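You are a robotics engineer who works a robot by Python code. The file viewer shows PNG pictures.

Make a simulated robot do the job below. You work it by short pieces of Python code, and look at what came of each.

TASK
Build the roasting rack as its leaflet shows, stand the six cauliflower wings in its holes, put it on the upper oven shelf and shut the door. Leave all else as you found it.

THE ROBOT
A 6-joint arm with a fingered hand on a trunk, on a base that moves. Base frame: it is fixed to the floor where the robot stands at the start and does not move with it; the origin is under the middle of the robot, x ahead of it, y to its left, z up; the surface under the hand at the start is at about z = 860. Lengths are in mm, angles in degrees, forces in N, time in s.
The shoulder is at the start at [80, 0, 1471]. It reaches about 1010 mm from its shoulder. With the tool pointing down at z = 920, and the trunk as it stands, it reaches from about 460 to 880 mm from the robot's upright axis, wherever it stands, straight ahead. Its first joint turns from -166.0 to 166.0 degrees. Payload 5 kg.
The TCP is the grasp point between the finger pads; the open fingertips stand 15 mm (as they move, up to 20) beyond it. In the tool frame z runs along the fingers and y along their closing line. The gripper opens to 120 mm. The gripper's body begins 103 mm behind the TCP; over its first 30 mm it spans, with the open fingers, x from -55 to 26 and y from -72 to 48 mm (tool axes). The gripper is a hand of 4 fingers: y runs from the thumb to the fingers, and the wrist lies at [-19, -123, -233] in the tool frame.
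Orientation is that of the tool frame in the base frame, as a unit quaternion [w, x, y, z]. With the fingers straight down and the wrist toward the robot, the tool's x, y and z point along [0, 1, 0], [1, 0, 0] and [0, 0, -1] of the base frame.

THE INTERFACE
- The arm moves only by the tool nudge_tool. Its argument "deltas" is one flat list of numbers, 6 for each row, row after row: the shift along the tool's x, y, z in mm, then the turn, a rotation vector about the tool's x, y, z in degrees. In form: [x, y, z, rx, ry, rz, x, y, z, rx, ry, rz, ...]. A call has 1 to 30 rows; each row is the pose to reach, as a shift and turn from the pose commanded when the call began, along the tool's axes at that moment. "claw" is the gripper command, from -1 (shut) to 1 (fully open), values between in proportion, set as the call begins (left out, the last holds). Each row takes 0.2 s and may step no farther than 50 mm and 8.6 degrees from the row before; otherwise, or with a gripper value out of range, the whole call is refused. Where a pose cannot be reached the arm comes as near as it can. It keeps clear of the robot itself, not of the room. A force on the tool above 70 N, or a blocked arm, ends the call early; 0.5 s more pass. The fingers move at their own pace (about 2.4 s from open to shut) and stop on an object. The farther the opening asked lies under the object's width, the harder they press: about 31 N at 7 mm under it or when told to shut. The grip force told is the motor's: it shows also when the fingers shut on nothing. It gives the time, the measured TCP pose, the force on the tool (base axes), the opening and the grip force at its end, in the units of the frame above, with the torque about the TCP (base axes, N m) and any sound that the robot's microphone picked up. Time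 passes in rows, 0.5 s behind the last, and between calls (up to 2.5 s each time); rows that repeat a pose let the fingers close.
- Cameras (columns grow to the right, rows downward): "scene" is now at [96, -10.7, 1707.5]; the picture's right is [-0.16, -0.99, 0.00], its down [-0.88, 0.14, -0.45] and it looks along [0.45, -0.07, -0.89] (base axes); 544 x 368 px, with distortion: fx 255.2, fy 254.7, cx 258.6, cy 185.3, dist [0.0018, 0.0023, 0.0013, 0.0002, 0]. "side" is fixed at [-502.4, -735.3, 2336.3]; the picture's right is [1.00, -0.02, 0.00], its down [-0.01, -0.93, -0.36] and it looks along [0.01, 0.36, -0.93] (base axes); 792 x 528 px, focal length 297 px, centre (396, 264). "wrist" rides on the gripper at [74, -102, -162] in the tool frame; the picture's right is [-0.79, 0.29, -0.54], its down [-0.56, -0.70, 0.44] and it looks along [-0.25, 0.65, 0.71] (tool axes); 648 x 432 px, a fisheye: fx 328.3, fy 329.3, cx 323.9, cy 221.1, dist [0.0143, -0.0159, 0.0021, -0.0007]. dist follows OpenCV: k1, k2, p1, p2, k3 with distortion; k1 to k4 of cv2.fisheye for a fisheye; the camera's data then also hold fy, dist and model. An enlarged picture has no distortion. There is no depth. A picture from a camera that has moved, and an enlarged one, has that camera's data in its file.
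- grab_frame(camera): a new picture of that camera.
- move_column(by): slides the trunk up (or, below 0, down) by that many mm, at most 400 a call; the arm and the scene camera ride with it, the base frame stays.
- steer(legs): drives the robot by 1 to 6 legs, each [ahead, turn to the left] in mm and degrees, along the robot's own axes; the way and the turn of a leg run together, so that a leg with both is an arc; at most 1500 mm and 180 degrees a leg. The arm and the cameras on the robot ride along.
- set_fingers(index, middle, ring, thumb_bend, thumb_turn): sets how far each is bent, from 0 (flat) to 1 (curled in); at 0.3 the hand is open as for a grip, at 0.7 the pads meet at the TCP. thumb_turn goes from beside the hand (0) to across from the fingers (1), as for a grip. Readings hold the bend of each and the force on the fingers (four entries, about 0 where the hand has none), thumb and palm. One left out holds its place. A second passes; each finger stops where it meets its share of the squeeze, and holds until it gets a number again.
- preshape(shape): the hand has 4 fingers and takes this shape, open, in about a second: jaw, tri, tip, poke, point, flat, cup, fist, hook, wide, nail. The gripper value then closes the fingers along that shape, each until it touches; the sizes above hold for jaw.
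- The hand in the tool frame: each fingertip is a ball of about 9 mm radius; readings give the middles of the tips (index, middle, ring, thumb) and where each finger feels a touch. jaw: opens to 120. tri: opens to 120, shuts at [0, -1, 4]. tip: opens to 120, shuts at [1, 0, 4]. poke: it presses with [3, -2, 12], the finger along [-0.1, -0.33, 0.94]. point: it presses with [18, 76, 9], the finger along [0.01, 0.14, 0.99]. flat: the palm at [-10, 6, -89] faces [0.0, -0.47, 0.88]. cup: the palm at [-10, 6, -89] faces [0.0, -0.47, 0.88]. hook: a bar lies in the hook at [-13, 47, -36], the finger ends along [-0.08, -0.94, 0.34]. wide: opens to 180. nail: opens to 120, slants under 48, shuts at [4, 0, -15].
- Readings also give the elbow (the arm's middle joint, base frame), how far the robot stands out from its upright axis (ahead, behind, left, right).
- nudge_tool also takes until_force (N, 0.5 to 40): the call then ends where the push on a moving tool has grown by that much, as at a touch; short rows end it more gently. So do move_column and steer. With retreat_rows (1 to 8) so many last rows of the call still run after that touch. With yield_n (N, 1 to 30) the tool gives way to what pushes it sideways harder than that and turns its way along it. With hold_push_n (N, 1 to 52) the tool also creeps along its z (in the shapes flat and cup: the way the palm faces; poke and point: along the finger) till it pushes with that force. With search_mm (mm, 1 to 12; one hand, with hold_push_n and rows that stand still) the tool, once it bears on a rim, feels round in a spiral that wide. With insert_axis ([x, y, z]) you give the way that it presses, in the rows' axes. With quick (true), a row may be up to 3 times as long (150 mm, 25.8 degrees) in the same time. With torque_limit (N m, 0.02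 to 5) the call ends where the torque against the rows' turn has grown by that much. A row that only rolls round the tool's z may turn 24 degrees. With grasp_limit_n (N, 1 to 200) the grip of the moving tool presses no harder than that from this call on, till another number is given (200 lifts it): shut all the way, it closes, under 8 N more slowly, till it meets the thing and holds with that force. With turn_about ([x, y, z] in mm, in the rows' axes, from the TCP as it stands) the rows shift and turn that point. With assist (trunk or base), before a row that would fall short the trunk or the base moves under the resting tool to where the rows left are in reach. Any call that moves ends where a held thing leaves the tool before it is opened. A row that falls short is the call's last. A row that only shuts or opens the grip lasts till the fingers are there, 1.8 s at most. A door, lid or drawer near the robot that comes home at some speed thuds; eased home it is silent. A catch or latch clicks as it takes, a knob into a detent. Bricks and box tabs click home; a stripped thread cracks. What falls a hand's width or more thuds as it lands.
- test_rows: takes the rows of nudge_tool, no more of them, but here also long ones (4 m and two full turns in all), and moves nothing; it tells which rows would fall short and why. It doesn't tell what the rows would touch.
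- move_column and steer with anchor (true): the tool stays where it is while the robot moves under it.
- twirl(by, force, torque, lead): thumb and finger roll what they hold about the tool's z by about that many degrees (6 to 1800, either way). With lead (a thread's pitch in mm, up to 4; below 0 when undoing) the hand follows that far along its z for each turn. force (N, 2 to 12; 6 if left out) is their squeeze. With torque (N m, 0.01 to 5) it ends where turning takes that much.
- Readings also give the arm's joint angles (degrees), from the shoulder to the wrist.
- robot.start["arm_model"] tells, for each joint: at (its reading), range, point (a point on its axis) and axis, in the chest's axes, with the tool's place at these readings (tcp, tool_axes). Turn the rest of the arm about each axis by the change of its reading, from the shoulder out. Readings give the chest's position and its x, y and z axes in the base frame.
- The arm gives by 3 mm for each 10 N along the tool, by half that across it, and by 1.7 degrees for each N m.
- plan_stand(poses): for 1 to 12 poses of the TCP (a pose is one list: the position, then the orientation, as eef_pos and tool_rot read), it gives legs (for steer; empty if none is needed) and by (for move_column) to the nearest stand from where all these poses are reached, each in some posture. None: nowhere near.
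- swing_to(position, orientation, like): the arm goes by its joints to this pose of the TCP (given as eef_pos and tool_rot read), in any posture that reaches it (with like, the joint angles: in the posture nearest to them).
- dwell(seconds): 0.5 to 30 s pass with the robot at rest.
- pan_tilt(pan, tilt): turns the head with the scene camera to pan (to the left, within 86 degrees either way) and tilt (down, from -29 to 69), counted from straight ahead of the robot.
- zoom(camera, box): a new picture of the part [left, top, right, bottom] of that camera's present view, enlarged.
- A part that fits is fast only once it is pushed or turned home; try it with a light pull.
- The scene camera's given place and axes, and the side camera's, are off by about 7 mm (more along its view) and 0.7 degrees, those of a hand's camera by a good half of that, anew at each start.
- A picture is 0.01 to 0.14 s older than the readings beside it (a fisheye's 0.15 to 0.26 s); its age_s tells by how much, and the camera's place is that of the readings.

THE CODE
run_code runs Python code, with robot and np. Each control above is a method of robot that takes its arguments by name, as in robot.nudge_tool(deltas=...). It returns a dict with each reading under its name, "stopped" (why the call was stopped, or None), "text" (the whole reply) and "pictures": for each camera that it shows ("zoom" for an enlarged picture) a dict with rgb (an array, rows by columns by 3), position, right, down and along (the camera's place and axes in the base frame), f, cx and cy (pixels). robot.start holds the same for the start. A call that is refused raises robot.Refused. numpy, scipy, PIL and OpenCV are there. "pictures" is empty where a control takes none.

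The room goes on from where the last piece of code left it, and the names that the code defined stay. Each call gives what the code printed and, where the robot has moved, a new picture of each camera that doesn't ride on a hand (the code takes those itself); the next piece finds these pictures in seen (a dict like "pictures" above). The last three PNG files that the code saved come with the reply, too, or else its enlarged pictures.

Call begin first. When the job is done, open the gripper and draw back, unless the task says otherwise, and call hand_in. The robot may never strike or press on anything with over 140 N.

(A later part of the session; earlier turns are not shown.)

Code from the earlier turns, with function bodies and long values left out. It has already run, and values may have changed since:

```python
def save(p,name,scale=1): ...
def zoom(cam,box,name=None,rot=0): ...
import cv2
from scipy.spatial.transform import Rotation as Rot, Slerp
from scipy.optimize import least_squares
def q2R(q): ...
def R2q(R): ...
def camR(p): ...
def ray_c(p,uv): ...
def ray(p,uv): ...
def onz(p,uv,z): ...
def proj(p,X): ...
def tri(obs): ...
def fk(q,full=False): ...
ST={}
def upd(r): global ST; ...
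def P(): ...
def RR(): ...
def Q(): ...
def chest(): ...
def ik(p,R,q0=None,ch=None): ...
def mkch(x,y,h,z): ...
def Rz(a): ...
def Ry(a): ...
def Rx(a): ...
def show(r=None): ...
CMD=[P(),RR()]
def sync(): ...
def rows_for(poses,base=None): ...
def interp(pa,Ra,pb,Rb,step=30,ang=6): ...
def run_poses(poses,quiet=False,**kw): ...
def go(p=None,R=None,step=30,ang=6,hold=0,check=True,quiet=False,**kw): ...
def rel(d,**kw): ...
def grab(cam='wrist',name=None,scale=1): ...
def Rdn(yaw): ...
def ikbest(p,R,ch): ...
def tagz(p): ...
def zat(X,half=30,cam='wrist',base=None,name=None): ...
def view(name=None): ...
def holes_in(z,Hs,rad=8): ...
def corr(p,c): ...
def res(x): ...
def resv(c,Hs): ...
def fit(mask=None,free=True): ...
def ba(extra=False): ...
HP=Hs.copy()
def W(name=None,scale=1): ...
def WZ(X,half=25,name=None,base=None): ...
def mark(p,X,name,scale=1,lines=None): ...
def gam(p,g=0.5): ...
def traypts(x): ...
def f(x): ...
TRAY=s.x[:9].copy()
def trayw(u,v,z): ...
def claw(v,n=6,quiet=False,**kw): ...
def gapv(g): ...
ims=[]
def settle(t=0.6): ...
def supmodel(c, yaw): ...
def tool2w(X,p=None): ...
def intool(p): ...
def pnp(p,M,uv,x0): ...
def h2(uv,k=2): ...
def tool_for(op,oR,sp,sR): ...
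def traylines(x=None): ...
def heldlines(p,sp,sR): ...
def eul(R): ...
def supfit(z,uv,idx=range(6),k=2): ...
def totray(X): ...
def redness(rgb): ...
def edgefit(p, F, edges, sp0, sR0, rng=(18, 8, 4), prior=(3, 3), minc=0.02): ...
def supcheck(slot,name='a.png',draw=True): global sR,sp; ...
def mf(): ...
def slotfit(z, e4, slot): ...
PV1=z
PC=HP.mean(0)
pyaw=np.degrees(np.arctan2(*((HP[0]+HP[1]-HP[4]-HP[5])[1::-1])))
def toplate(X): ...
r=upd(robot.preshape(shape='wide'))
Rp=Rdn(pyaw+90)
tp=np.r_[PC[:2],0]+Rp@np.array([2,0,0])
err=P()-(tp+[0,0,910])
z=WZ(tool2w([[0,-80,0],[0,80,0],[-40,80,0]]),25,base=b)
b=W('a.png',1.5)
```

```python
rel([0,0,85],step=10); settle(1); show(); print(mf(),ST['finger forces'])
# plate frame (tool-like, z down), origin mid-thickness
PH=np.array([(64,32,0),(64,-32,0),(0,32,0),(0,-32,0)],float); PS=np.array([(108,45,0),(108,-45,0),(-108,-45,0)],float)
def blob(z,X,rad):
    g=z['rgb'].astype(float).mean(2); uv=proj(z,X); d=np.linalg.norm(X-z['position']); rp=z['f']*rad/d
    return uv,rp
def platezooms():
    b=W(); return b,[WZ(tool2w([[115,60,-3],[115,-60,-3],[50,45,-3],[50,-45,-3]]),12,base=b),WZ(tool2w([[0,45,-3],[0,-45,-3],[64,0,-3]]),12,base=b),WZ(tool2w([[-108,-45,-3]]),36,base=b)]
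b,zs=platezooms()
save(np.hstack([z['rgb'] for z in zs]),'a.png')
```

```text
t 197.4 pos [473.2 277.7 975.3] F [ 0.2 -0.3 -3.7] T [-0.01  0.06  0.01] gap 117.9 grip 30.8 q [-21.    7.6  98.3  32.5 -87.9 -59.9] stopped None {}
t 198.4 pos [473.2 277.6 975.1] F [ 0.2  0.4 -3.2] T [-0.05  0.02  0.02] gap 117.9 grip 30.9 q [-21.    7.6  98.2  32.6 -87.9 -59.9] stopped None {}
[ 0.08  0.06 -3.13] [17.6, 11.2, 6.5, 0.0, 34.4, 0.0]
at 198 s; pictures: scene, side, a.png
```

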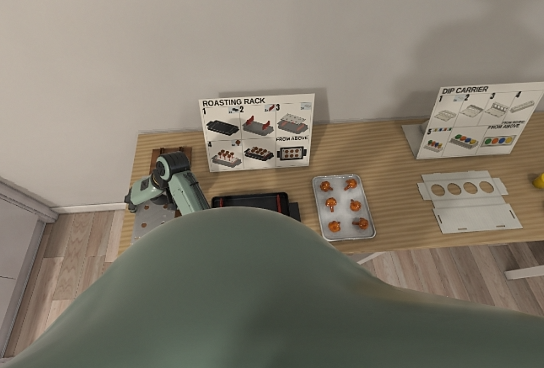

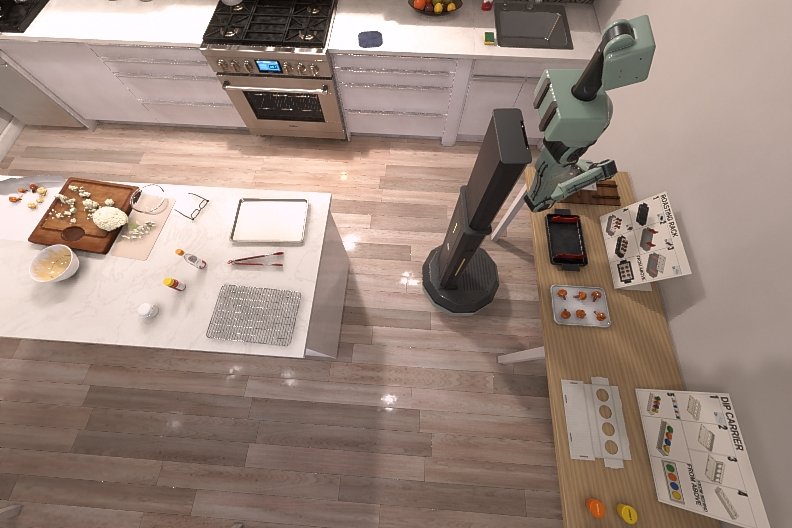

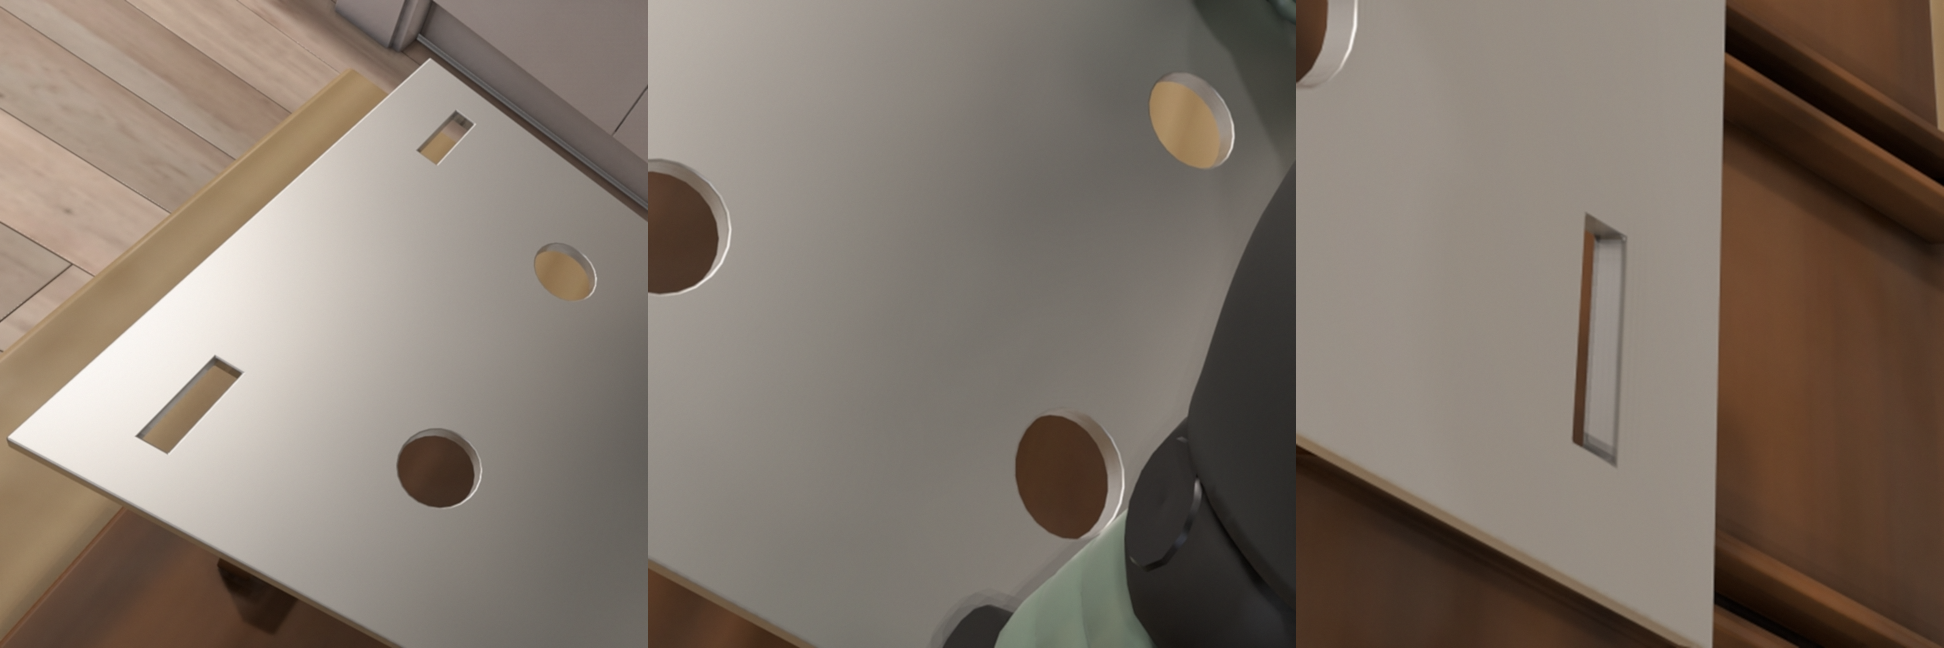

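```python
def pnpm(obs,x0):
    f=lambda x:np.concatenate([(proj(intool(p),np.array(M,float)@Rot.from_rotvec(x[3:]).as_matrix().T+x[:3])-uv)/p['f']*200 for p,M,uv in obs])
    s=least_squares(f,x0); return s.x[:3],Rot.from_rotvec(s.x[3:]).as_matrix(),s.fun
pp,pR,e=pnpm([(zs[0],(108,45,0),(446.8,137.5)),(zs[0],(108,-45,0),(191,403)),(zs[0],(64,32,0),(565,271.5)),(zs[0],(64,-32,0),(439,467.5)),(zs[0],(125,65,0),(430,58)),(zs[0],(125,-65,0),(8,437)),
 (zs[1],(0,32,0),(544,120)),(zs[1],(0,-32,0),(421.5,473.5)),(zs[2],(-108,-45,0),(304.5,338))],[0,0,-4,0,0,0])
print(pp,eul(pR),e)
plR=Rdn(TRAY[2])
go([450,120,985],Rdn(45),step=20,ang=4)
p,R=tool_for(trayw(0,0,985),plR,pp,pR); go(p,R,step=20,ang=4); settle(); show(); print(p)
b=W('a.png',1.5)
```

```text
[-1.36  0.91 -4.41] [-2.1  -0.38  0.48] [-0.38  0.13  0.7  -0.42  0.28  0.   -0.39  0.49 -0.31 -0.15 -0.11 -0.15  0.4   0.01 -0.39  0.42  0.14 -0.24]
t 199.6 pos [469.  234.3 976.9] F [-0.2  0.7  0.5] T [-0.06  0.01 -0.02] gap 107.2 grip 0.0 q [-16.6   1.8 105.7  30.4 -85.9 -53.4] stopped stopped in row 5: the held thing left the tool; the commanded pose is now the measured one {}
t 202.9 pos [435.7  38.2 979.3] F [ 0.7  0.3 -0.8] T [0.02 0.   0.02] gap 106.8 grip 0.1 q [  4.7 -17.3 124.5  14.4 -74.7 -22.5] stopped None {}
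OFF by [12.63 78.56 -1.34]
t 203.5 pos [435.9  38.4 979.3] F [ 0.7 -0.5 -0.1] T [-0.01  0.02  0.02] gap 106.8 grip 0.1 q [  4.5 -17.3 124.6  14.2 -74.7 -22.4] stopped None {}
[423.07 -40.36 980.64]
at 204 s; pictures: scene, side, a.png
```

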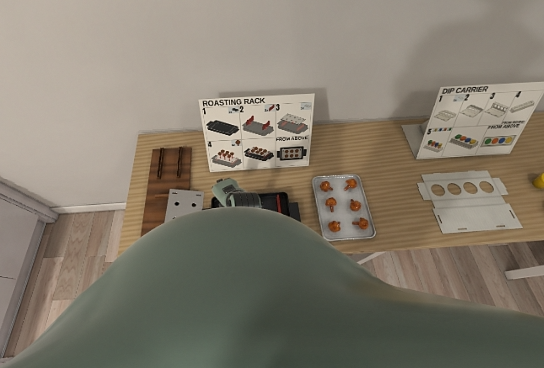

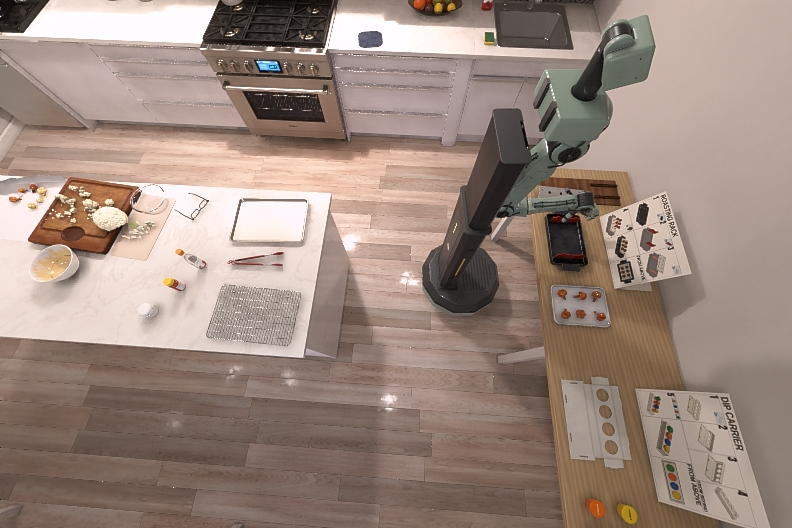

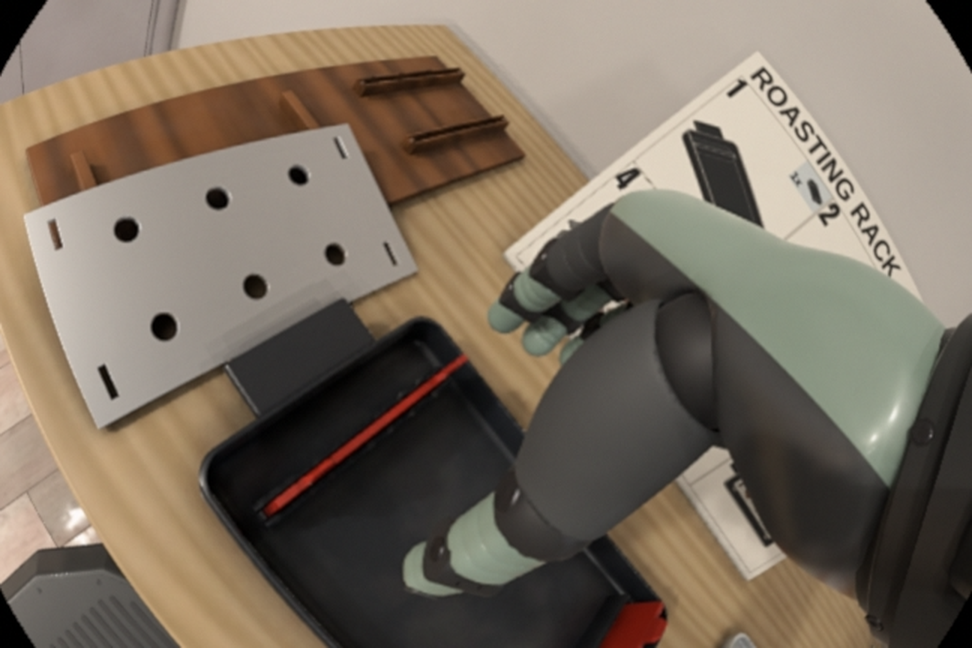

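```python
_go=go
def go(p=None,R=None,strict=True,**kw):
    tgt=CMD[0].copy() if p is None else np.array(p,float)
    r=_go(p,R,**kw)
    if strict and r['stopped'] and 'until_force' not in kw: raise Exception('stopped: '+r['stopped'])
    if not r['stopped'] and np.linalg.norm(P()-tgt)>12 and 'yield_n' not in kw and 'hold_push_n' not in kw:
        print(r['text'][-400:]); sync()
        if strict: raise Exception('fell short')
    return r
sync()
b=W(); FV1=WZ(np.array([[330,130,865],[600,110,865],[340,280,890],[600,260,890]]),12,base=b); save(gam(FV1,.7),'a.png',1.5)
go([470,100,1010],Rdn(25)); go([440,270,1020],Rdn(-10)); settle()
b=W(); FV2=WZ(np.array([[330,130,865],[600,110,865],[340,340,890],[600,330,890]]),12,base=b); save(gam(FV2,.7),'b.png',1.5)
p=zoom('side',[535,170,625,230],'c.png')
```

```text
t 204.6 pos [ 467.6  100.4 1013.1] F [ 0.6 -0.5  0.4] T [-0.01 -0.02  0.01] gap 106.8 grip 0.1 q [ -6.3 -11.  124.7  11.1 -78.3 -17.4] stopped None {}
t 206.3 pos [ 438.6  269.6 1021.7] F [ 1.1 -0.5  0.3] T [ 0.02  0.04 -0.01] gap 106.8 grip 0.0 q [-49.5  -0.5 115.8 -31.7 -93.6  51.3] stopped None {}
at 207 s; pictures: scene, side, a.png, b.png, c.png
```

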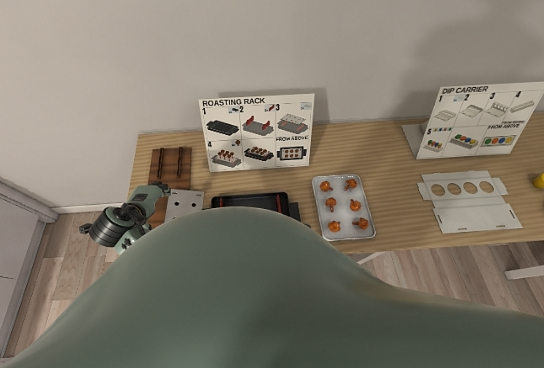

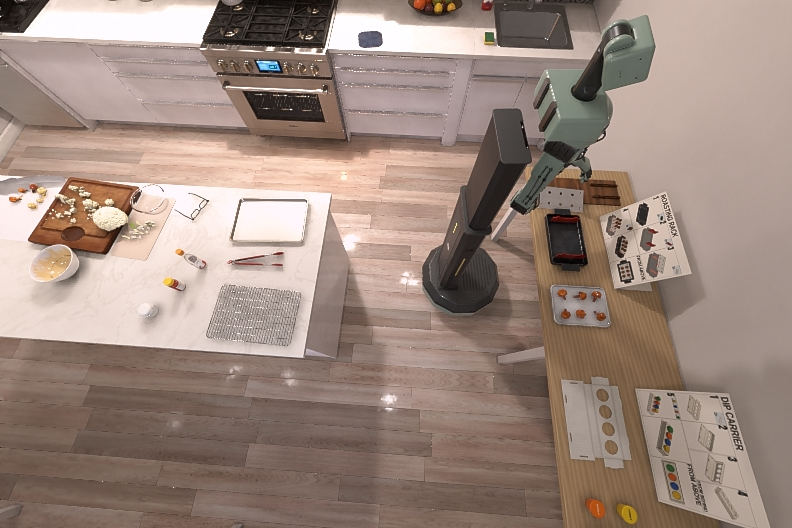

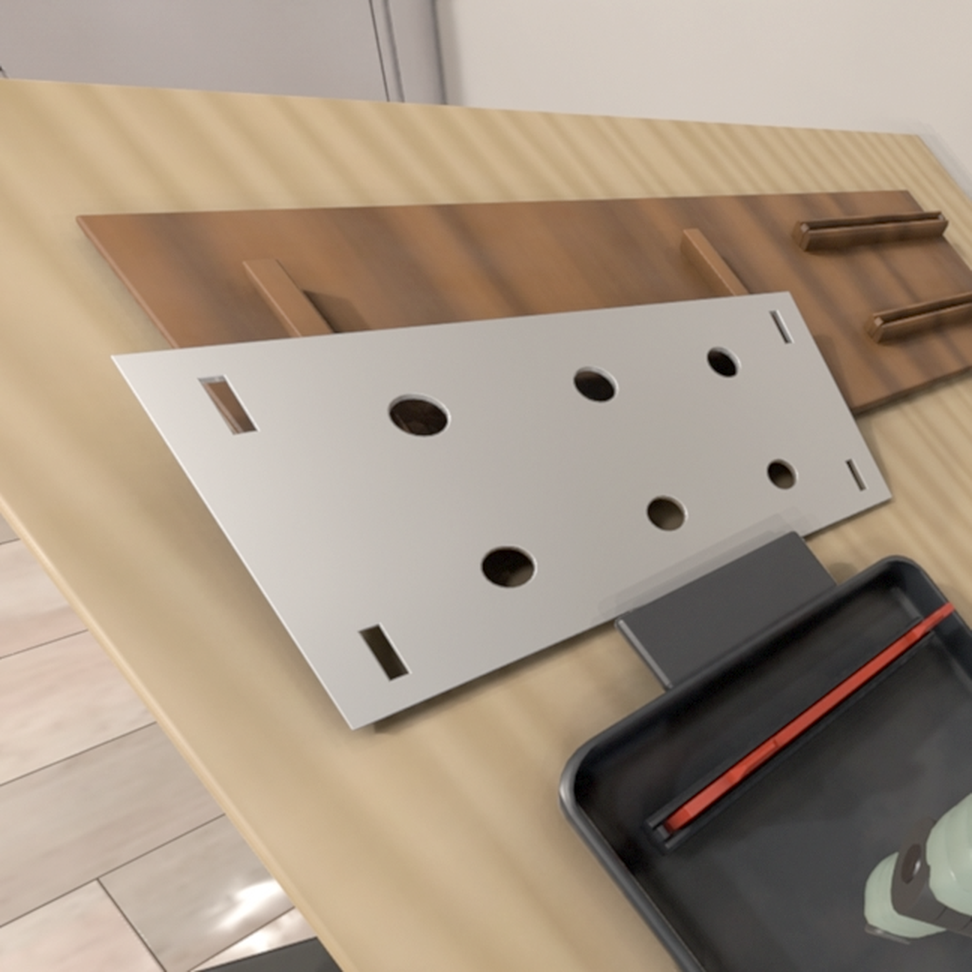

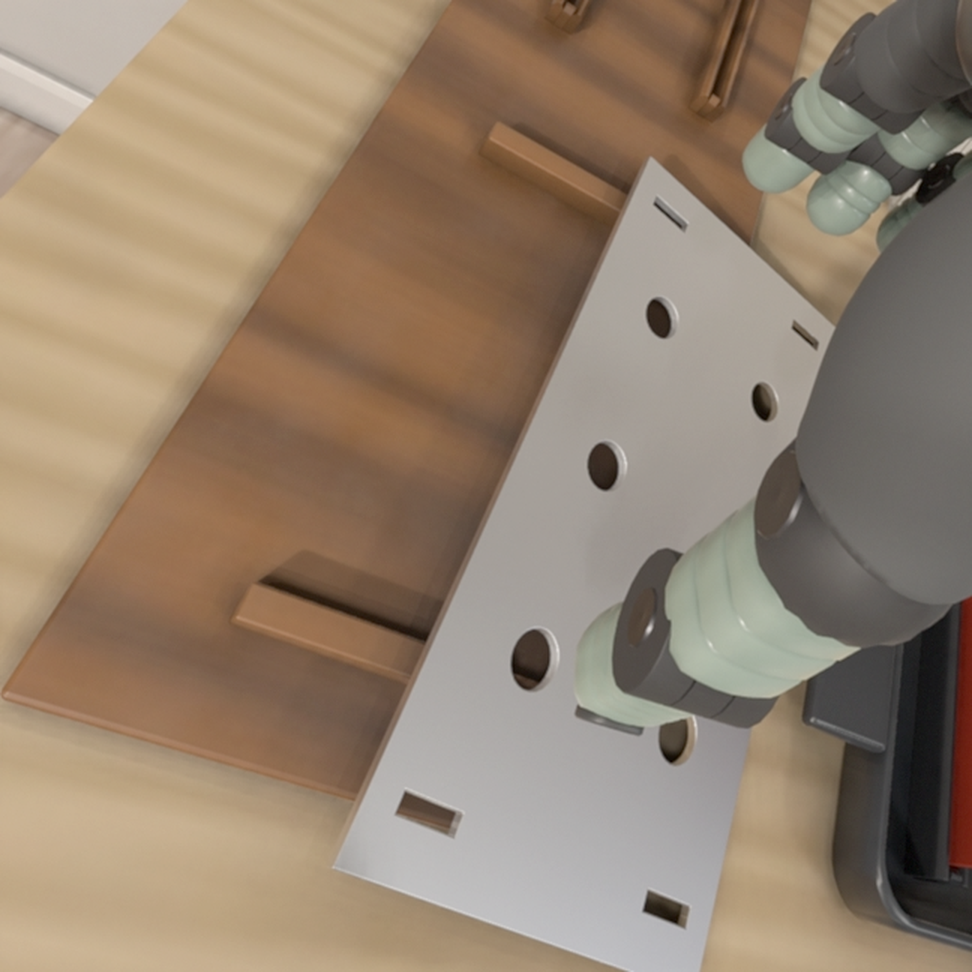

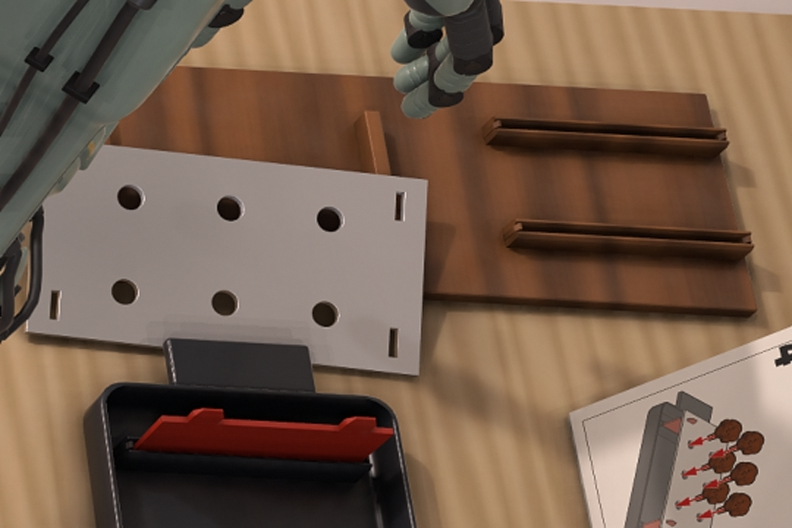

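```python
def pnpw(obs,x0):
    f=lambda x:np.concatenate([(proj(p,np.array(M,float)@Rot.from_rotvec(x[3:]).as_matrix().T+x[:3])-uv)/p['f']*300 for p,M,uv in obs])
    s=least_squares(f,x0); return s.x[:3],Rot.from_rotvec(s.x[3:]).as_matrix(),s.fun
k=1.5
obs=[(FV1,(-125,65,0),h2((111,355),k)),(FV1,(125,65,0),h2((790,292),k)),(FV1,(125,-65,0),h2((891,497),k)),(FV1,(-125,-65,0),h2((353,728),k)),
(FV1,(-64,32,0),h2((418,415),k)),(FV1,(0,32,0),h2((595,384),k)),(FV1,(64,32,0),h2((724,362),k)),(FV1,(-64,-32,0),h2((510,566),k)),(FV1,(0,-32,0),h2((667,513),k)),(FV1,(64,-32,0),h2((782,474),k)),
(FV2,(-125,65,0),h2((336,868),k)),(FV2,(125,65,0),h2((652,156),k)),(FV2,(-64,32,0),h2((535,658),k)),(FV2,(0,32,0),h2((607,465),k)),(FV2,(64,32,0),h2((662,317),k)),(FV2,(64,-32,0),h2((765,401),k))]
fp,fR,e=pnpw(obs,[455,200,880,0.3,0,-0.1]); print(fp,Rot.from_matrix(fR).as_euler('ZYX',degrees=True),np.abs(e).max())
print(np.array([(-125,65,0),(125,65,0),(125,-65,0),(-125,-65,0)])@fR.T+fp)
print('rib ends',tri([(FV1,h2((277,260),k)),(FV2,h2((254,584),k))]),tri([(FV1,h2((698,229),k)),(FV2,h2((497,122),k))]))
print('board',tri([(FV1,h2((77,216),k)),(FV2,h2((4,694),k))]))
print('handle',onz(FV1,h2([(616,621),(795,532)],k),887))
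# finger joints in tool frame (gap 107)
T2=intool(FV2)
def onx(p,uv,x):
    d=ray(p,uv)[0]; o=p['position']; return o+d*(x-o[0])/d[0]
print('thumb IP',onx(T2,h2((643,617),k),10),'MCP',onx(T2,h2((779,497),k),11),'index DIP',onx(T2,h2((781,118),k),17),'PIP',onx(T2,h2((848,56),k),18),ST['fingertips'])
```

```text
[450.8  211.74 880.6 ] [-7.82  0.91 14.3 ] 1.3474205062851408
[[335.8  291.12 898.63]
 [583.44 257.09 894.68]
 [565.79 132.36 862.58]
 [318.15 166.39 866.53]]
rib ends (array([393.31, 333.78, 882.03]), [0.31, 0.31]) (array([572.75, 319.87, 882.32]), [0.33, 0.33])
board (array([358.21, 376.13, 867.87]), [0.44, 0.44])
handle [[394.16 146.28 887.  ]
 [481.87 138.78 887.  ]]
thumb IP [ 10.   -61.62 -16.34] MCP [ 11.   -48.   -49.95] index DIP [ 17.    61.13 -10.11] PIP [ 18.    61.05 -38.19] [[7.0, 62.3, 5.2], [-14.0, 62.7, 5.1], [-35.8, 63.9, 0.9], [-0.3, -64.4, 2.6]]
at 207 s; pictures: none, as the robot has not moved
```

```python
go([480,200,1080],Rdn(10))
r=upd(robot.steer(legs=[[-110,0]])); settle(); sync(); show(); print(ST['robot x, y, heading'],ST['chest position'])
cam=np.array([96-110,-10,1790.]); 
tgt=np.array([520,60,1330.]); x=(cam-tgt)/np.linalg.norm(cam-tgt)
a=np.array([0,0,1.])-x*x[2]; a/=np.linalg.norm(a); bb=np.cross(x,a)
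for ang in (0,40,-40,80,-80):
    h=a*np.cos(np.radians(ang))+bb*np.sin(np.radians(ang)); u=np.cross(h,x)
    R=np.array([x,0.6*h+0.8*u,0.8*h-0.6*u]).T
    print(ang,np.linalg.det(R),ikbest(tgt,R,chest()))
```

```text
t 208.2 pos [ 480.2  199.7 1083.5] F [ 0.1 -0.4  0.6] T [-0.04 -0.04 -0.01] gap 106.8 grip 0.1 q [-29.5  -1.8 128.6 -11.3 -90.9  15.3] stopped None {}
t 210.4 pos [ 366.2  199.4 1086.2] F [-0.9  0.1  0.6] T [ 0.01 -0.04 -0.03] gap 106.8 grip 0.1 q [-29.6  -1.8 128.6 -11.6 -91.   15.5] stopped None {}
[-110.0, 2.0, -0.1] [-111.1, 0.4, 1551.8]
0 0.9999999999999999 (array([  0.23,   3.4 ,  88.31,  -6.51,  48.19, 100.2 ]), 2.1979494622990759e-13)
40 0.9999999999999998 (array([ 17.41,  17.82,  80.31, 124.88, -74.72, -37.78]), 2.870709190534158e-13)
-40 1.0 (array([-23.69,   8.41,  86.5 ,  53.86,  69.79,  45.67]), 4.732326899323869e-13)
80 1.0 (array([  18.54,   39.98,   64.75,  102.83, -106.5 ,  -31.12]), 2.780317212268767e-12)
-80 1.0000000000000002 (array([ -32.19,   28.01,   75.37, -101.92, -105.82, -147.2 ]), 3.2190182522024544e-13)
at 210 s; pictures: scene, side
```

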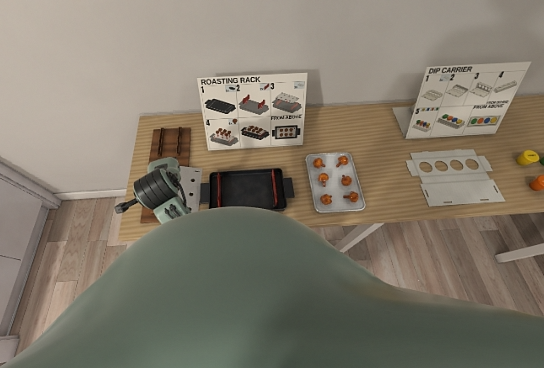

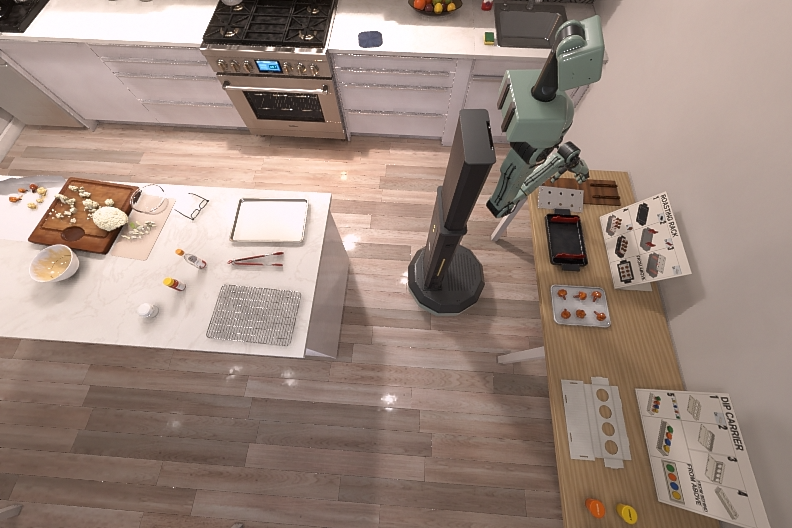

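```python
def swing(p,R,like=None):
    kw=dict(position=[float(v) for v in p],orientation=R2q(R))
    if like is not None: kw['like']=[float(v) for v in [like[0],like[1],0,*like[2:]]]
    r=upd(robot.swing_to(**kw)); settle(); CMD[0],CMD[1]=np.array(p,float),R; show(r); 
    if np.linalg.norm(P()-p)>8: print('OFF',P()-p); sync()
    return r
go([400,130,1140],Rdn(10))
h=a; u=np.cross(h,x); Rv=np.array([x,0.6*h+0.8*u,0.8*h-0.6*u]).T
swing(tgt,Rv,like=[0,3,88,-6,48,100])
upd(robot.pan_tilt(pan=7,tilt=45))
def sideview(label=''):
    b=grab('scene'); uv=proj(b,tool2w([[0,150,40],[0,-130,40],[0,150,-170],[0,-130,-170]]))
    lo=uv.min(0); hi=uv.max(0); z=zoom('scene',[lo[0],lo[1],hi[0],hi[1]])
    ys=np.arange(-130,150,.5); zs_=np.arange(-170,40,.5); Y,Zz=np.meshgrid(ys,zs_)
    m=proj(z,tool2w(np.c_[np.full(Y.size,8),Y.ravel(),Zz.ravel()])).astype(np.float32)
    im=cv2.remap(gam(z,.7),m[:,0].reshape(Y.shape),m[:,1].reshape(Y.shape),cv2.INTER_CUBIC)
    for yy in range(-120,150,20): cv2.line(im,(int((yy+130)*2),0),(int((yy+130)*2),6 if yy else 420),(255,255,0),1)
    for zz in range(-160,40,20): cv2.line(im,(0,int((zz+170)*2)),(6 if zz else 560,int((zz+170)*2)),(255,255,0),1)
    for t in ST['fingertips']: cv2.circle(im,(int((t[1]+130)*2),int((t[2]+170)*2)),2,(255,0,0),-1)
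    cv2.putText(im,label,(10,410),0,.6,(0,0,255),2)
    return im
ims=[]
claw(0.42,n=4); ims.append(sideview('wide130'))
claw(-0.5,n=8); ims.append(sideview('wide45'))
save(np.hstack(ims),'a.png',1.5)
```

```text
t 211.8 pos [ 399.8  132.  1138. ] F [ 0.4  0.2 -1. ] T [-0.01  0.   -0.03] gap 106.8 grip 0.0 q [ -15.9    3.9  133.3   -3.4 -100.4    4.2] stopped None {}
Traceback (most recent call last):
  File "code50", line 10, in <module>
    swing(tgt,Rv,like=[0,3,88,-6,48,100])
    ~~~~~^^^^^^^^^^^^^^^^^^^^^^^^^^^^^^^^
  File "code50", line 5, in swing
    r=upd(robot.swing_to(**kw)); settle(); CMD[0],CMD[1]=np.array(p,float),R; show(r);
          ~~~~~~~~~~~~~~^^^^^^
Refused: it found no way there; nothing moved
at 212 s; pictures: scene, side
```

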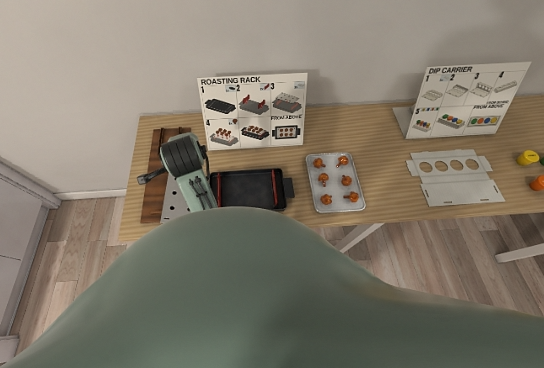

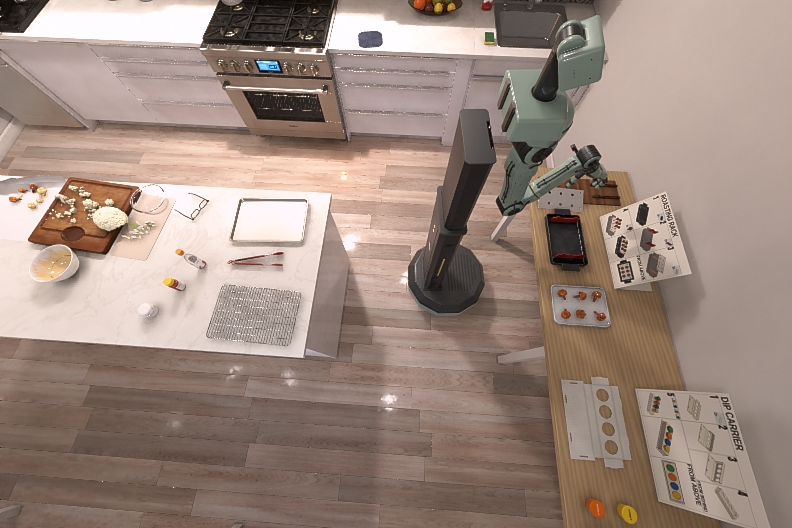

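```python
def jpath(q1,q0=None,step=28,ang=6.5):
    q0=Q() if q0 is None else q0; cp,cR=chest(); N=200; out=[]; last=None
    for k in range(N+1):
        a_,b_=fk(q0+(np.array(q1)-q0)*k/N); p,R=cp+cR@a_,cR@b_
        if last is None: last=(p,R); continue
        if k==N or np.linalg.norm(p-last[0])>step or np.linalg.norm(eul(last[1].T@R))>ang: out.append((p,R)); last=(p,R)
    return out
def sideview(label=''):
    b=grab('scene'); uv=proj(b,tool2w([[0,150,40],[0,-130,40],[0,150,-170],[0,-130,-170]]))
    lo=uv.min(0); hi=uv.max(0); z=zoom('scene',[lo[0],lo[1],hi[0],hi[1]])
    ys=np.arange(-130,150,.5); zs_=np.arange(-170,40,.5); Y,Zz=np.meshgrid(ys,zs_)
    m=proj(z,tool2w(np.c_[np.full(Y.size,8),Y.ravel(),Zz.ravel()])).astype(np.float32)
    im=cv2.remap(gam(z,.7),m[:,0].reshape(Y.shape),m[:,1].reshape(Y.shape),cv2.INTER_CUBIC)
    for yy in range(-120,150,20): cv2.line(im,(int((yy+130)*2),0),(int((yy+130)*2),6 if yy else 420),(255,255,0),1)
    for zz in range(-160,40,20): cv2.line(im,(0,int((zz+170)*2)),(6 if zz else 560,int((zz+170)*2)),(255,255,0),1)
    for t in ST['fingertips']: cv2.circle(im,(int((t[1]+130)*2),int((t[2]+170)*2)),2,(255,0,0),-1)
    cv2.putText(im,label,(10,410),0,.6,(0,0,255),2)
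    return im
QH=Q().copy()
path=jpath([17.4,17.8,80.3,124.9,-74.7,-37.8]); print(np.array([p for p,R in path]).round())
print(robot.test_rows(deltas=rows_for(path))['text'])
```

```text
[[ 404.  149. 1128.]
 [ 408.  166. 1122.]
 [ 411.  181. 1118.]
 [ 414.  195. 1118.]
 [ 417.  207. 1121.]
 [ 420.  216. 1129.]
 [ 425.  223. 1139.]
 [ 430.  226. 1153.]
 [ 436.  226. 1170.]
 [ 444.  221. 1187.]
 [ 452.  213. 1206.]
 [ 461.  201. 1226.]
 [ 472.  185. 1247.]
 [ 482.  166. 1266.]
 [ 492.  143. 1284.]
 [ 502.  120. 1300.]
 [ 510.   96. 1313.]
 [ 517.   71. 1325.]
 [ 520.   60. 1330.]]
every row is in reach
fingertips at the last pose, as now bent (base frame): [[557.0, 55.0, 1378.0], [573.0, 57.0, 1365.0], [590.0, 55.0, 1351.0], [479.0, 72.0, 1280.0]]
at 212 s; pictures: scene, side
```

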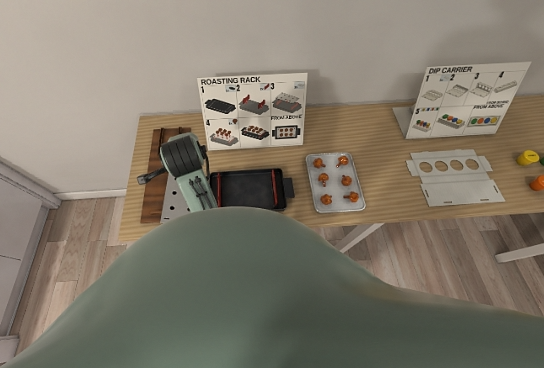

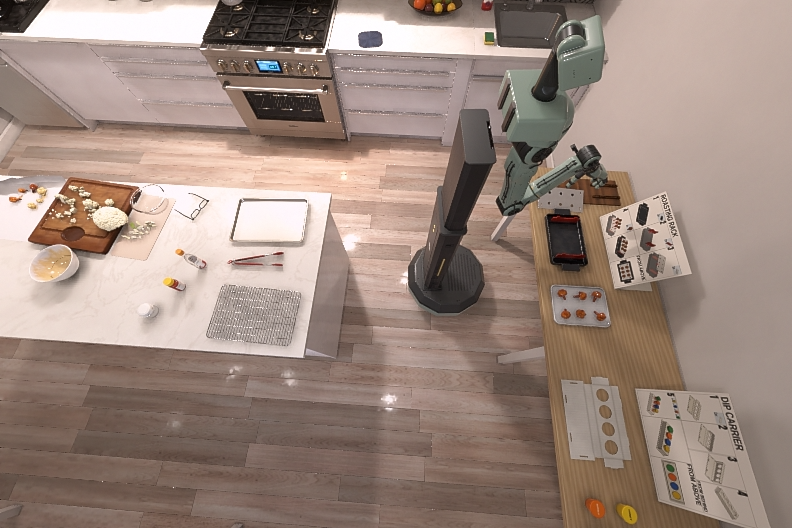

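```python
run_poses(path); upd(robot.pan_tilt(pan=7,tilt=45)); settle()
ims=[]
claw(0.42,n=4,quiet=True); ims.append(sideview('wide130'))
upd(robot.preshape(shape='jaw')); claw(gapv(40),n=8,quiet=True); ims.append(sideview('jaw40'))
claw(gapv(5),n=5,quiet=True); ims.append(sideview('jaw5'))
for sh in ('hook','flat','nail'):
    upd(robot.preshape(shape=sh)); 
    if sh=='nail': claw(gapv(40),n=8,quiet=True)
    settle(); ims.append(sideview(sh)); print(sh,ST['bend'],ST['fingertips'])
save(np.vstack([np.hstack(ims[:3]),np.hstack(ims[3:])]),'a.png')
```

```text
t 216.1 pos [ 520.3   57.7 1326.7] F [ 0.3 -0.2  0.1] T [-0.01  0.01 -0.01] gap 106.8 grip 0.0 q [ 17.5  17.8  79.9 125.2 -74.8 -38.4] stopped None {}
hook [0.59, 0.52, 0.57, 0.76, 0.13] [[10.2, 39.8, -20.1], [-14.0, 44.0, -11.7], [-35.5, 38.2, -18.2], [60.2, 58.4, -50.1]]
flat [0.0, 0.0, 0.0, 0.32, 0.0] [[15.1, 115.3, -29.5], [-14.5, 127.3, -23.1], [-42.1, 117.4, -28.5], [50.1, 66.5, -56.3]]
nail [0.68, 0.93, 0.95, 0.48, 1.0] [[2.6, 28.3, -15.2], [-11.3, -4.1, -56.1], [-33.2, -8.3, -65.4], [2.8, -29.3, -17.7]]
at 235 s; pictures: scene, side, a.png
```

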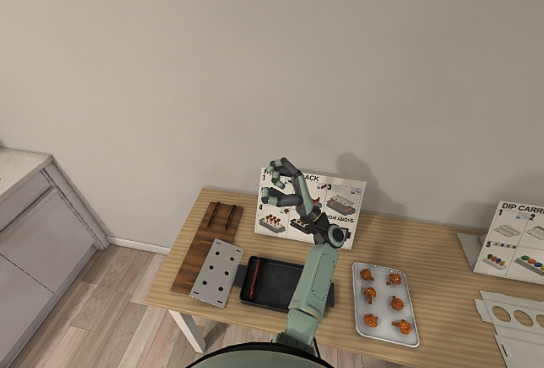

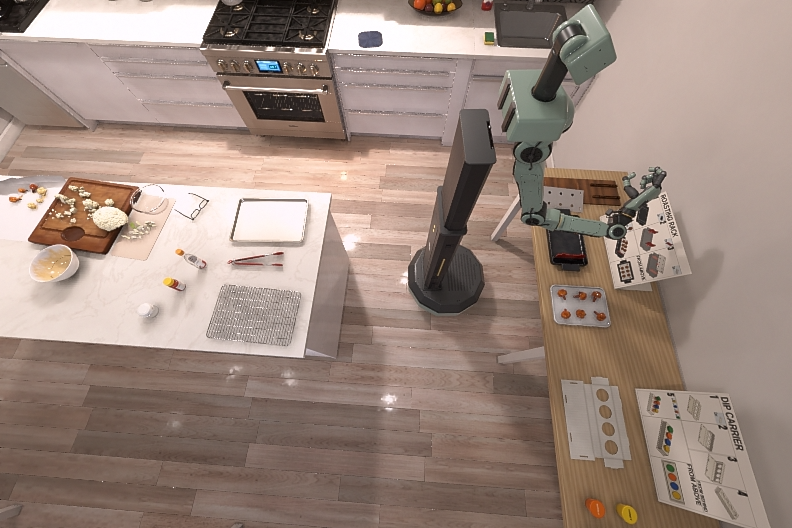

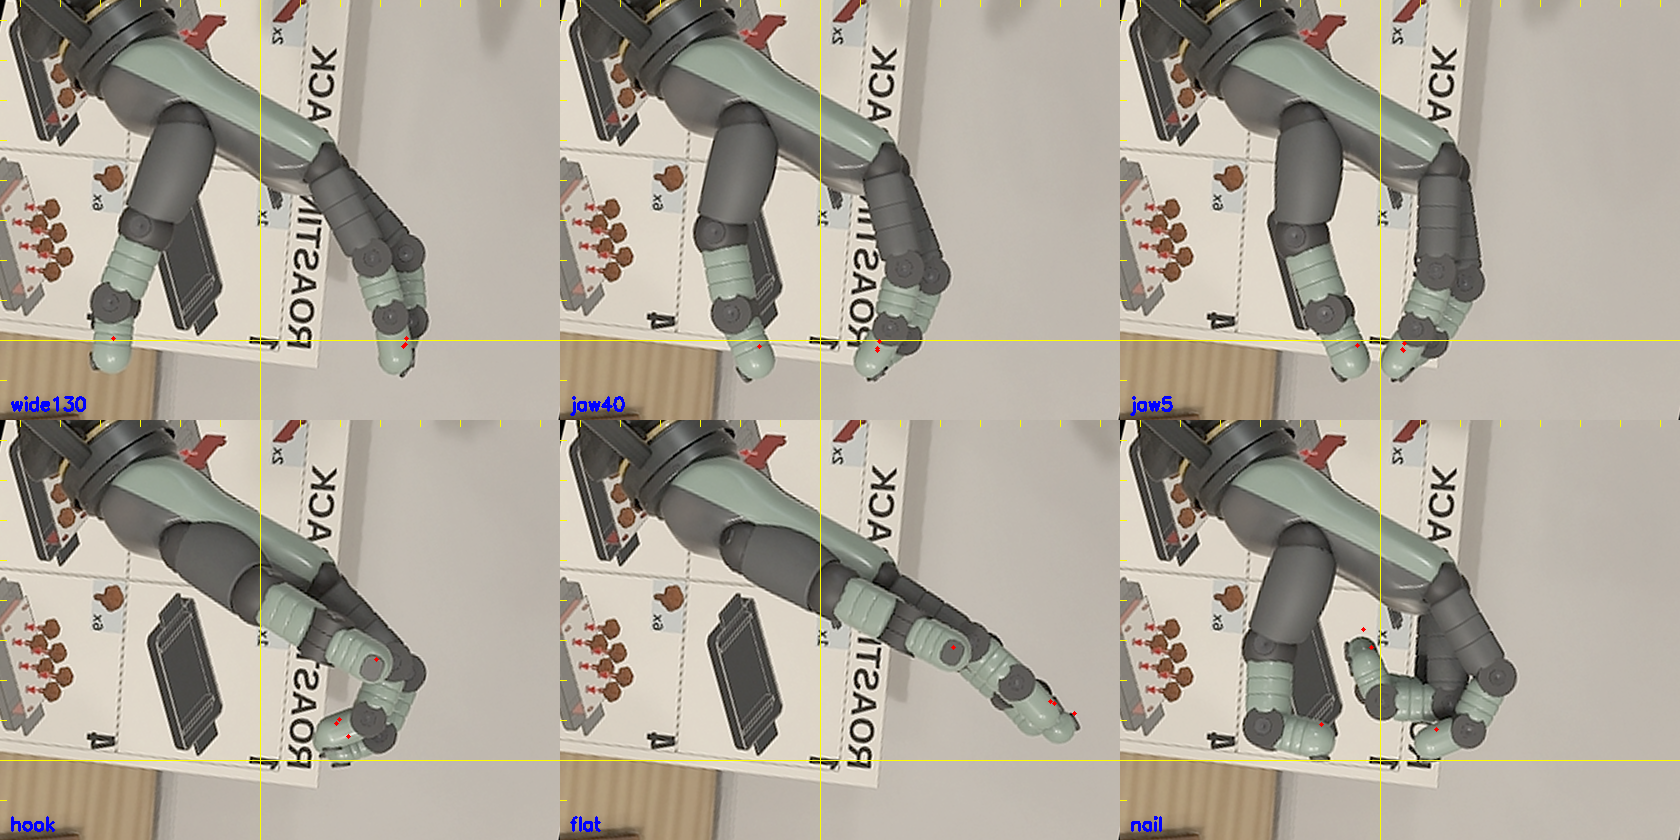

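```python
wb=W()
Mp=[(108,45,0),(108,-45,0),(-108,-45,0),(64,32,1.5),(64,-32,1.5),(0,32,1.5),(0,-32,1.5),(125,65,0),(125,-65,0)]
for uv in ([(328,205),(198,365),(649,607),(397,282),(326,403),(515,364),(473,490),(322,162),(127,381)],[(330,203),(199,361),(647,608),(398,279),(325,400),(516,363),(471,488),(325,159),(127,375)]):
    a_,b_,e=pnpm([(wb,m,h2(u_,1.5)) for m,u_ in zip(Mp,uv)],[0,0,-4,0,0,0]); print(a_,eul(b_),np.abs(e).max())
upd(robot.preshape(shape='jaw'))
sync(); run_poses(jpath(QH)); settle(); show()
```

```text
[-1.3   1.32 -4.4 ] [-1.59 -0.79 -0.48] 0.9594963032132892
[-0.81  1.68 -4.53] [-2.3  -0.88  0.15] 1.0041997032372054
t 240.4 pos [ 399.8  131.7 1138.4] F [ 0.7  0.5 -0.4] T [ 0.01 -0.02  0.01] gap 112.9 grip 0.0 q [ -15.9    3.9  133.4   -3.3 -100.3    4.2] stopped None {}
t 241.2 pos [ 399.7  132.  1138.4] F [ 0.6  0.6 -0.5] T [0.01 0.   0.  ] gap 112.9 grip 0.1 q [ -15.9    4.   133.3   -3.2 -100.4    4.1] stopped None {}
at 241 s; pictures: scene, side
```

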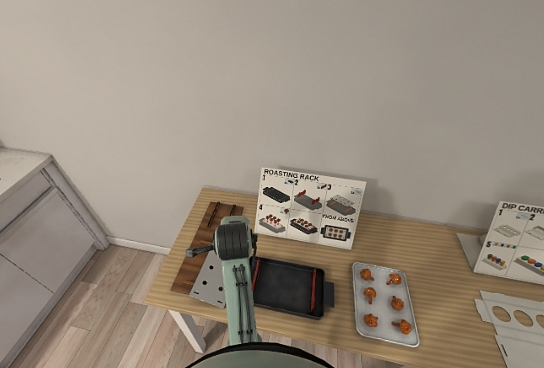

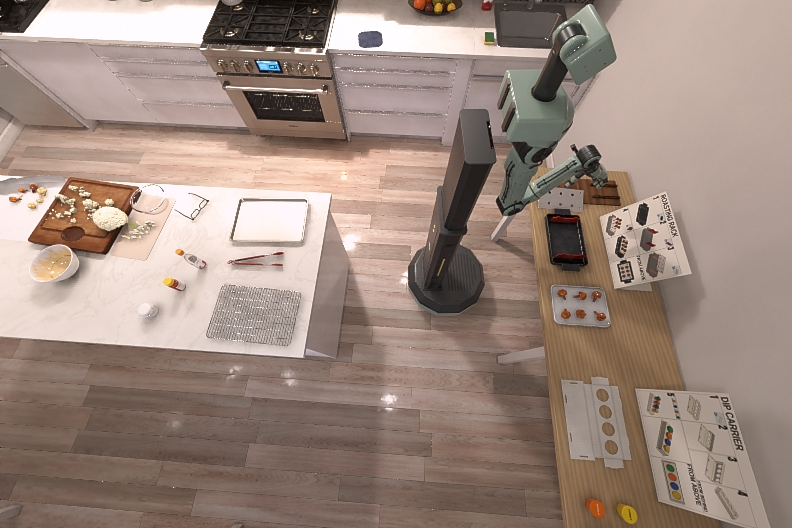

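```python
r=upd(robot.preshape(shape='poke')); settle(); print(ST['fingertips'],ST['bend'],ST['finger_gap'])
hole=fp+fR@np.array([0,32,0]); print(hole)
Rk=Rdn(-20)
tip=np.array(ST['fingertips'][0]); 
p=hole+[0,0,60]-Rk@tip; print(p,ik(p,Rk))
go(p+[0,0,40],Rk); go(p,Rk); settle(); show(); print(tool2w(ST['fingertips'][0]))
b=W(); z=WZ(np.array([hole+[0,0,60],hole+[-70,40,0],hole+[70,-40,0]]),15,base=b); mark(z,np.array([fp+fR@np.array([i,j,0]) for i in (-64,0,64) for j in (-32,32)]+[tool2w(ST['fingertips'][0])]),'a.png',1.3)
```

```text
[[4.8, 0.9, 3.9], [-10.8, -4.3, -54.8], [-32.9, -8.5, -64.4], [8.3, -4.4, -49.1]] [0.71, 0.93, 0.95, 1.0, 1.0] 0.5
[455.14 242.45 888.51]
[452.65 238.24 952.41] (array([-36.01,   9.53,  91.89, -30.44, -80.13,  55.59]), 2.796590591233515e-13)
t 247.5 pos [452.8 241.4 992.7] F [-0.6 -0.8  0.2] T [ 0.04 -0.01 -0.04] gap 0.5 grip 0.1 q [-36.2  10.6  97.2 -29.9 -85.7  52.3] stopped None {}
t 248.3 pos [451.3 239.4 951.9] F [-0.4 -0.6 -0.3] T [ 0.   -0.02  0.  ] gap 0.5 grip 0.1 q [-36.2   9.6  91.7 -30.4 -80.3  55.5] stopped None {}
t 248.9 pos [451.2 239.5 952.3] F [ 0.1 -0.1  0.3] T [-0.02  0.01  0.02] gap 0.5 grip 0.0 q [-36.2   9.6  91.8 -30.4 -80.3  55.5] stopped None {}
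[453.66 243.71 948.4 ]
at 249 s; pictures: scene, side, a.png
```

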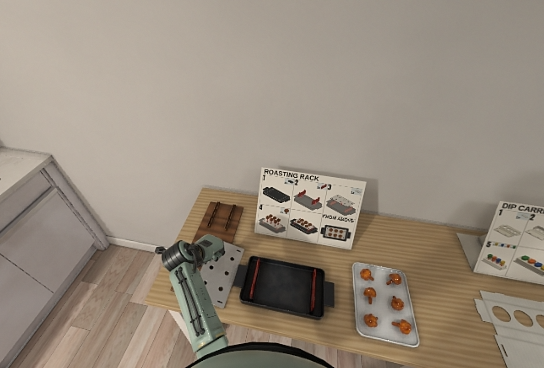

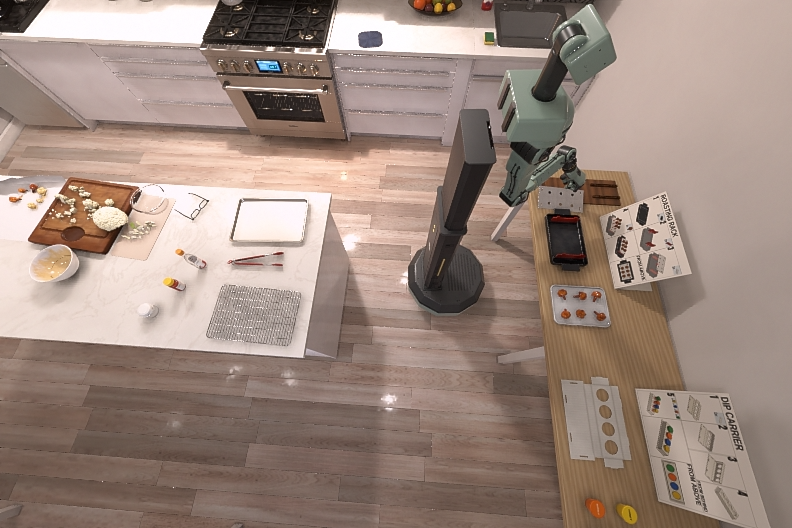

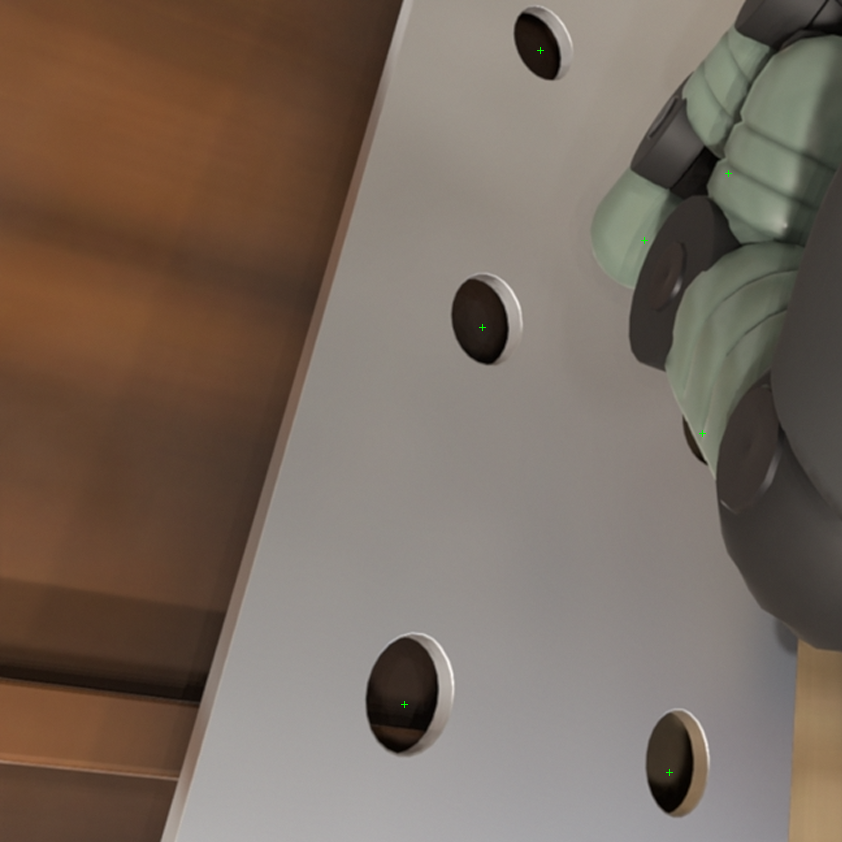

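```python
rel([2.8,-1.4,-40],step=10)
rel([0,0,-22],step=2,until_force=3); settle(); print(tool2w(ST['fingertips'][0]),mf(),ST['finger forces'])
b=W(); z=WZ(np.array([hole+[-120,50,0],hole+[100,-90,0],hole+[100,50,0]]),15,base=b); save(z,'a.png',1.3)
```

```text
t 250.3 pos [454.6 239.2 912.1] F [ 0.3 -0.5 -0.8] T [ 0.   -0.01 -0.01] gap 0.5 grip 0.0 q [-35.8   9.7  84.8 -31.  -74.2  58.7] stopped None {}
t 252.8 pos [454.6 238.3 896.8] F [-1.2  0.  -0.1] T [-0.01  0.02  0.02] gap 0.5 grip 0.0 q [-35.7   9.8  82.3 -31.4 -72.1  60.1] stopped stopped in row 10: the force on the tool changed by as much as was asked; the commanded pose now lies on the row's line, as far along as the tool got {}
[455.7  242.21 892.69] [-1.11 -0.43  1.26] [2.9, 0.0, 0.0, 0.1, 0.0, 0.0]
at 253 s; pictures: scene, side, a.png
```

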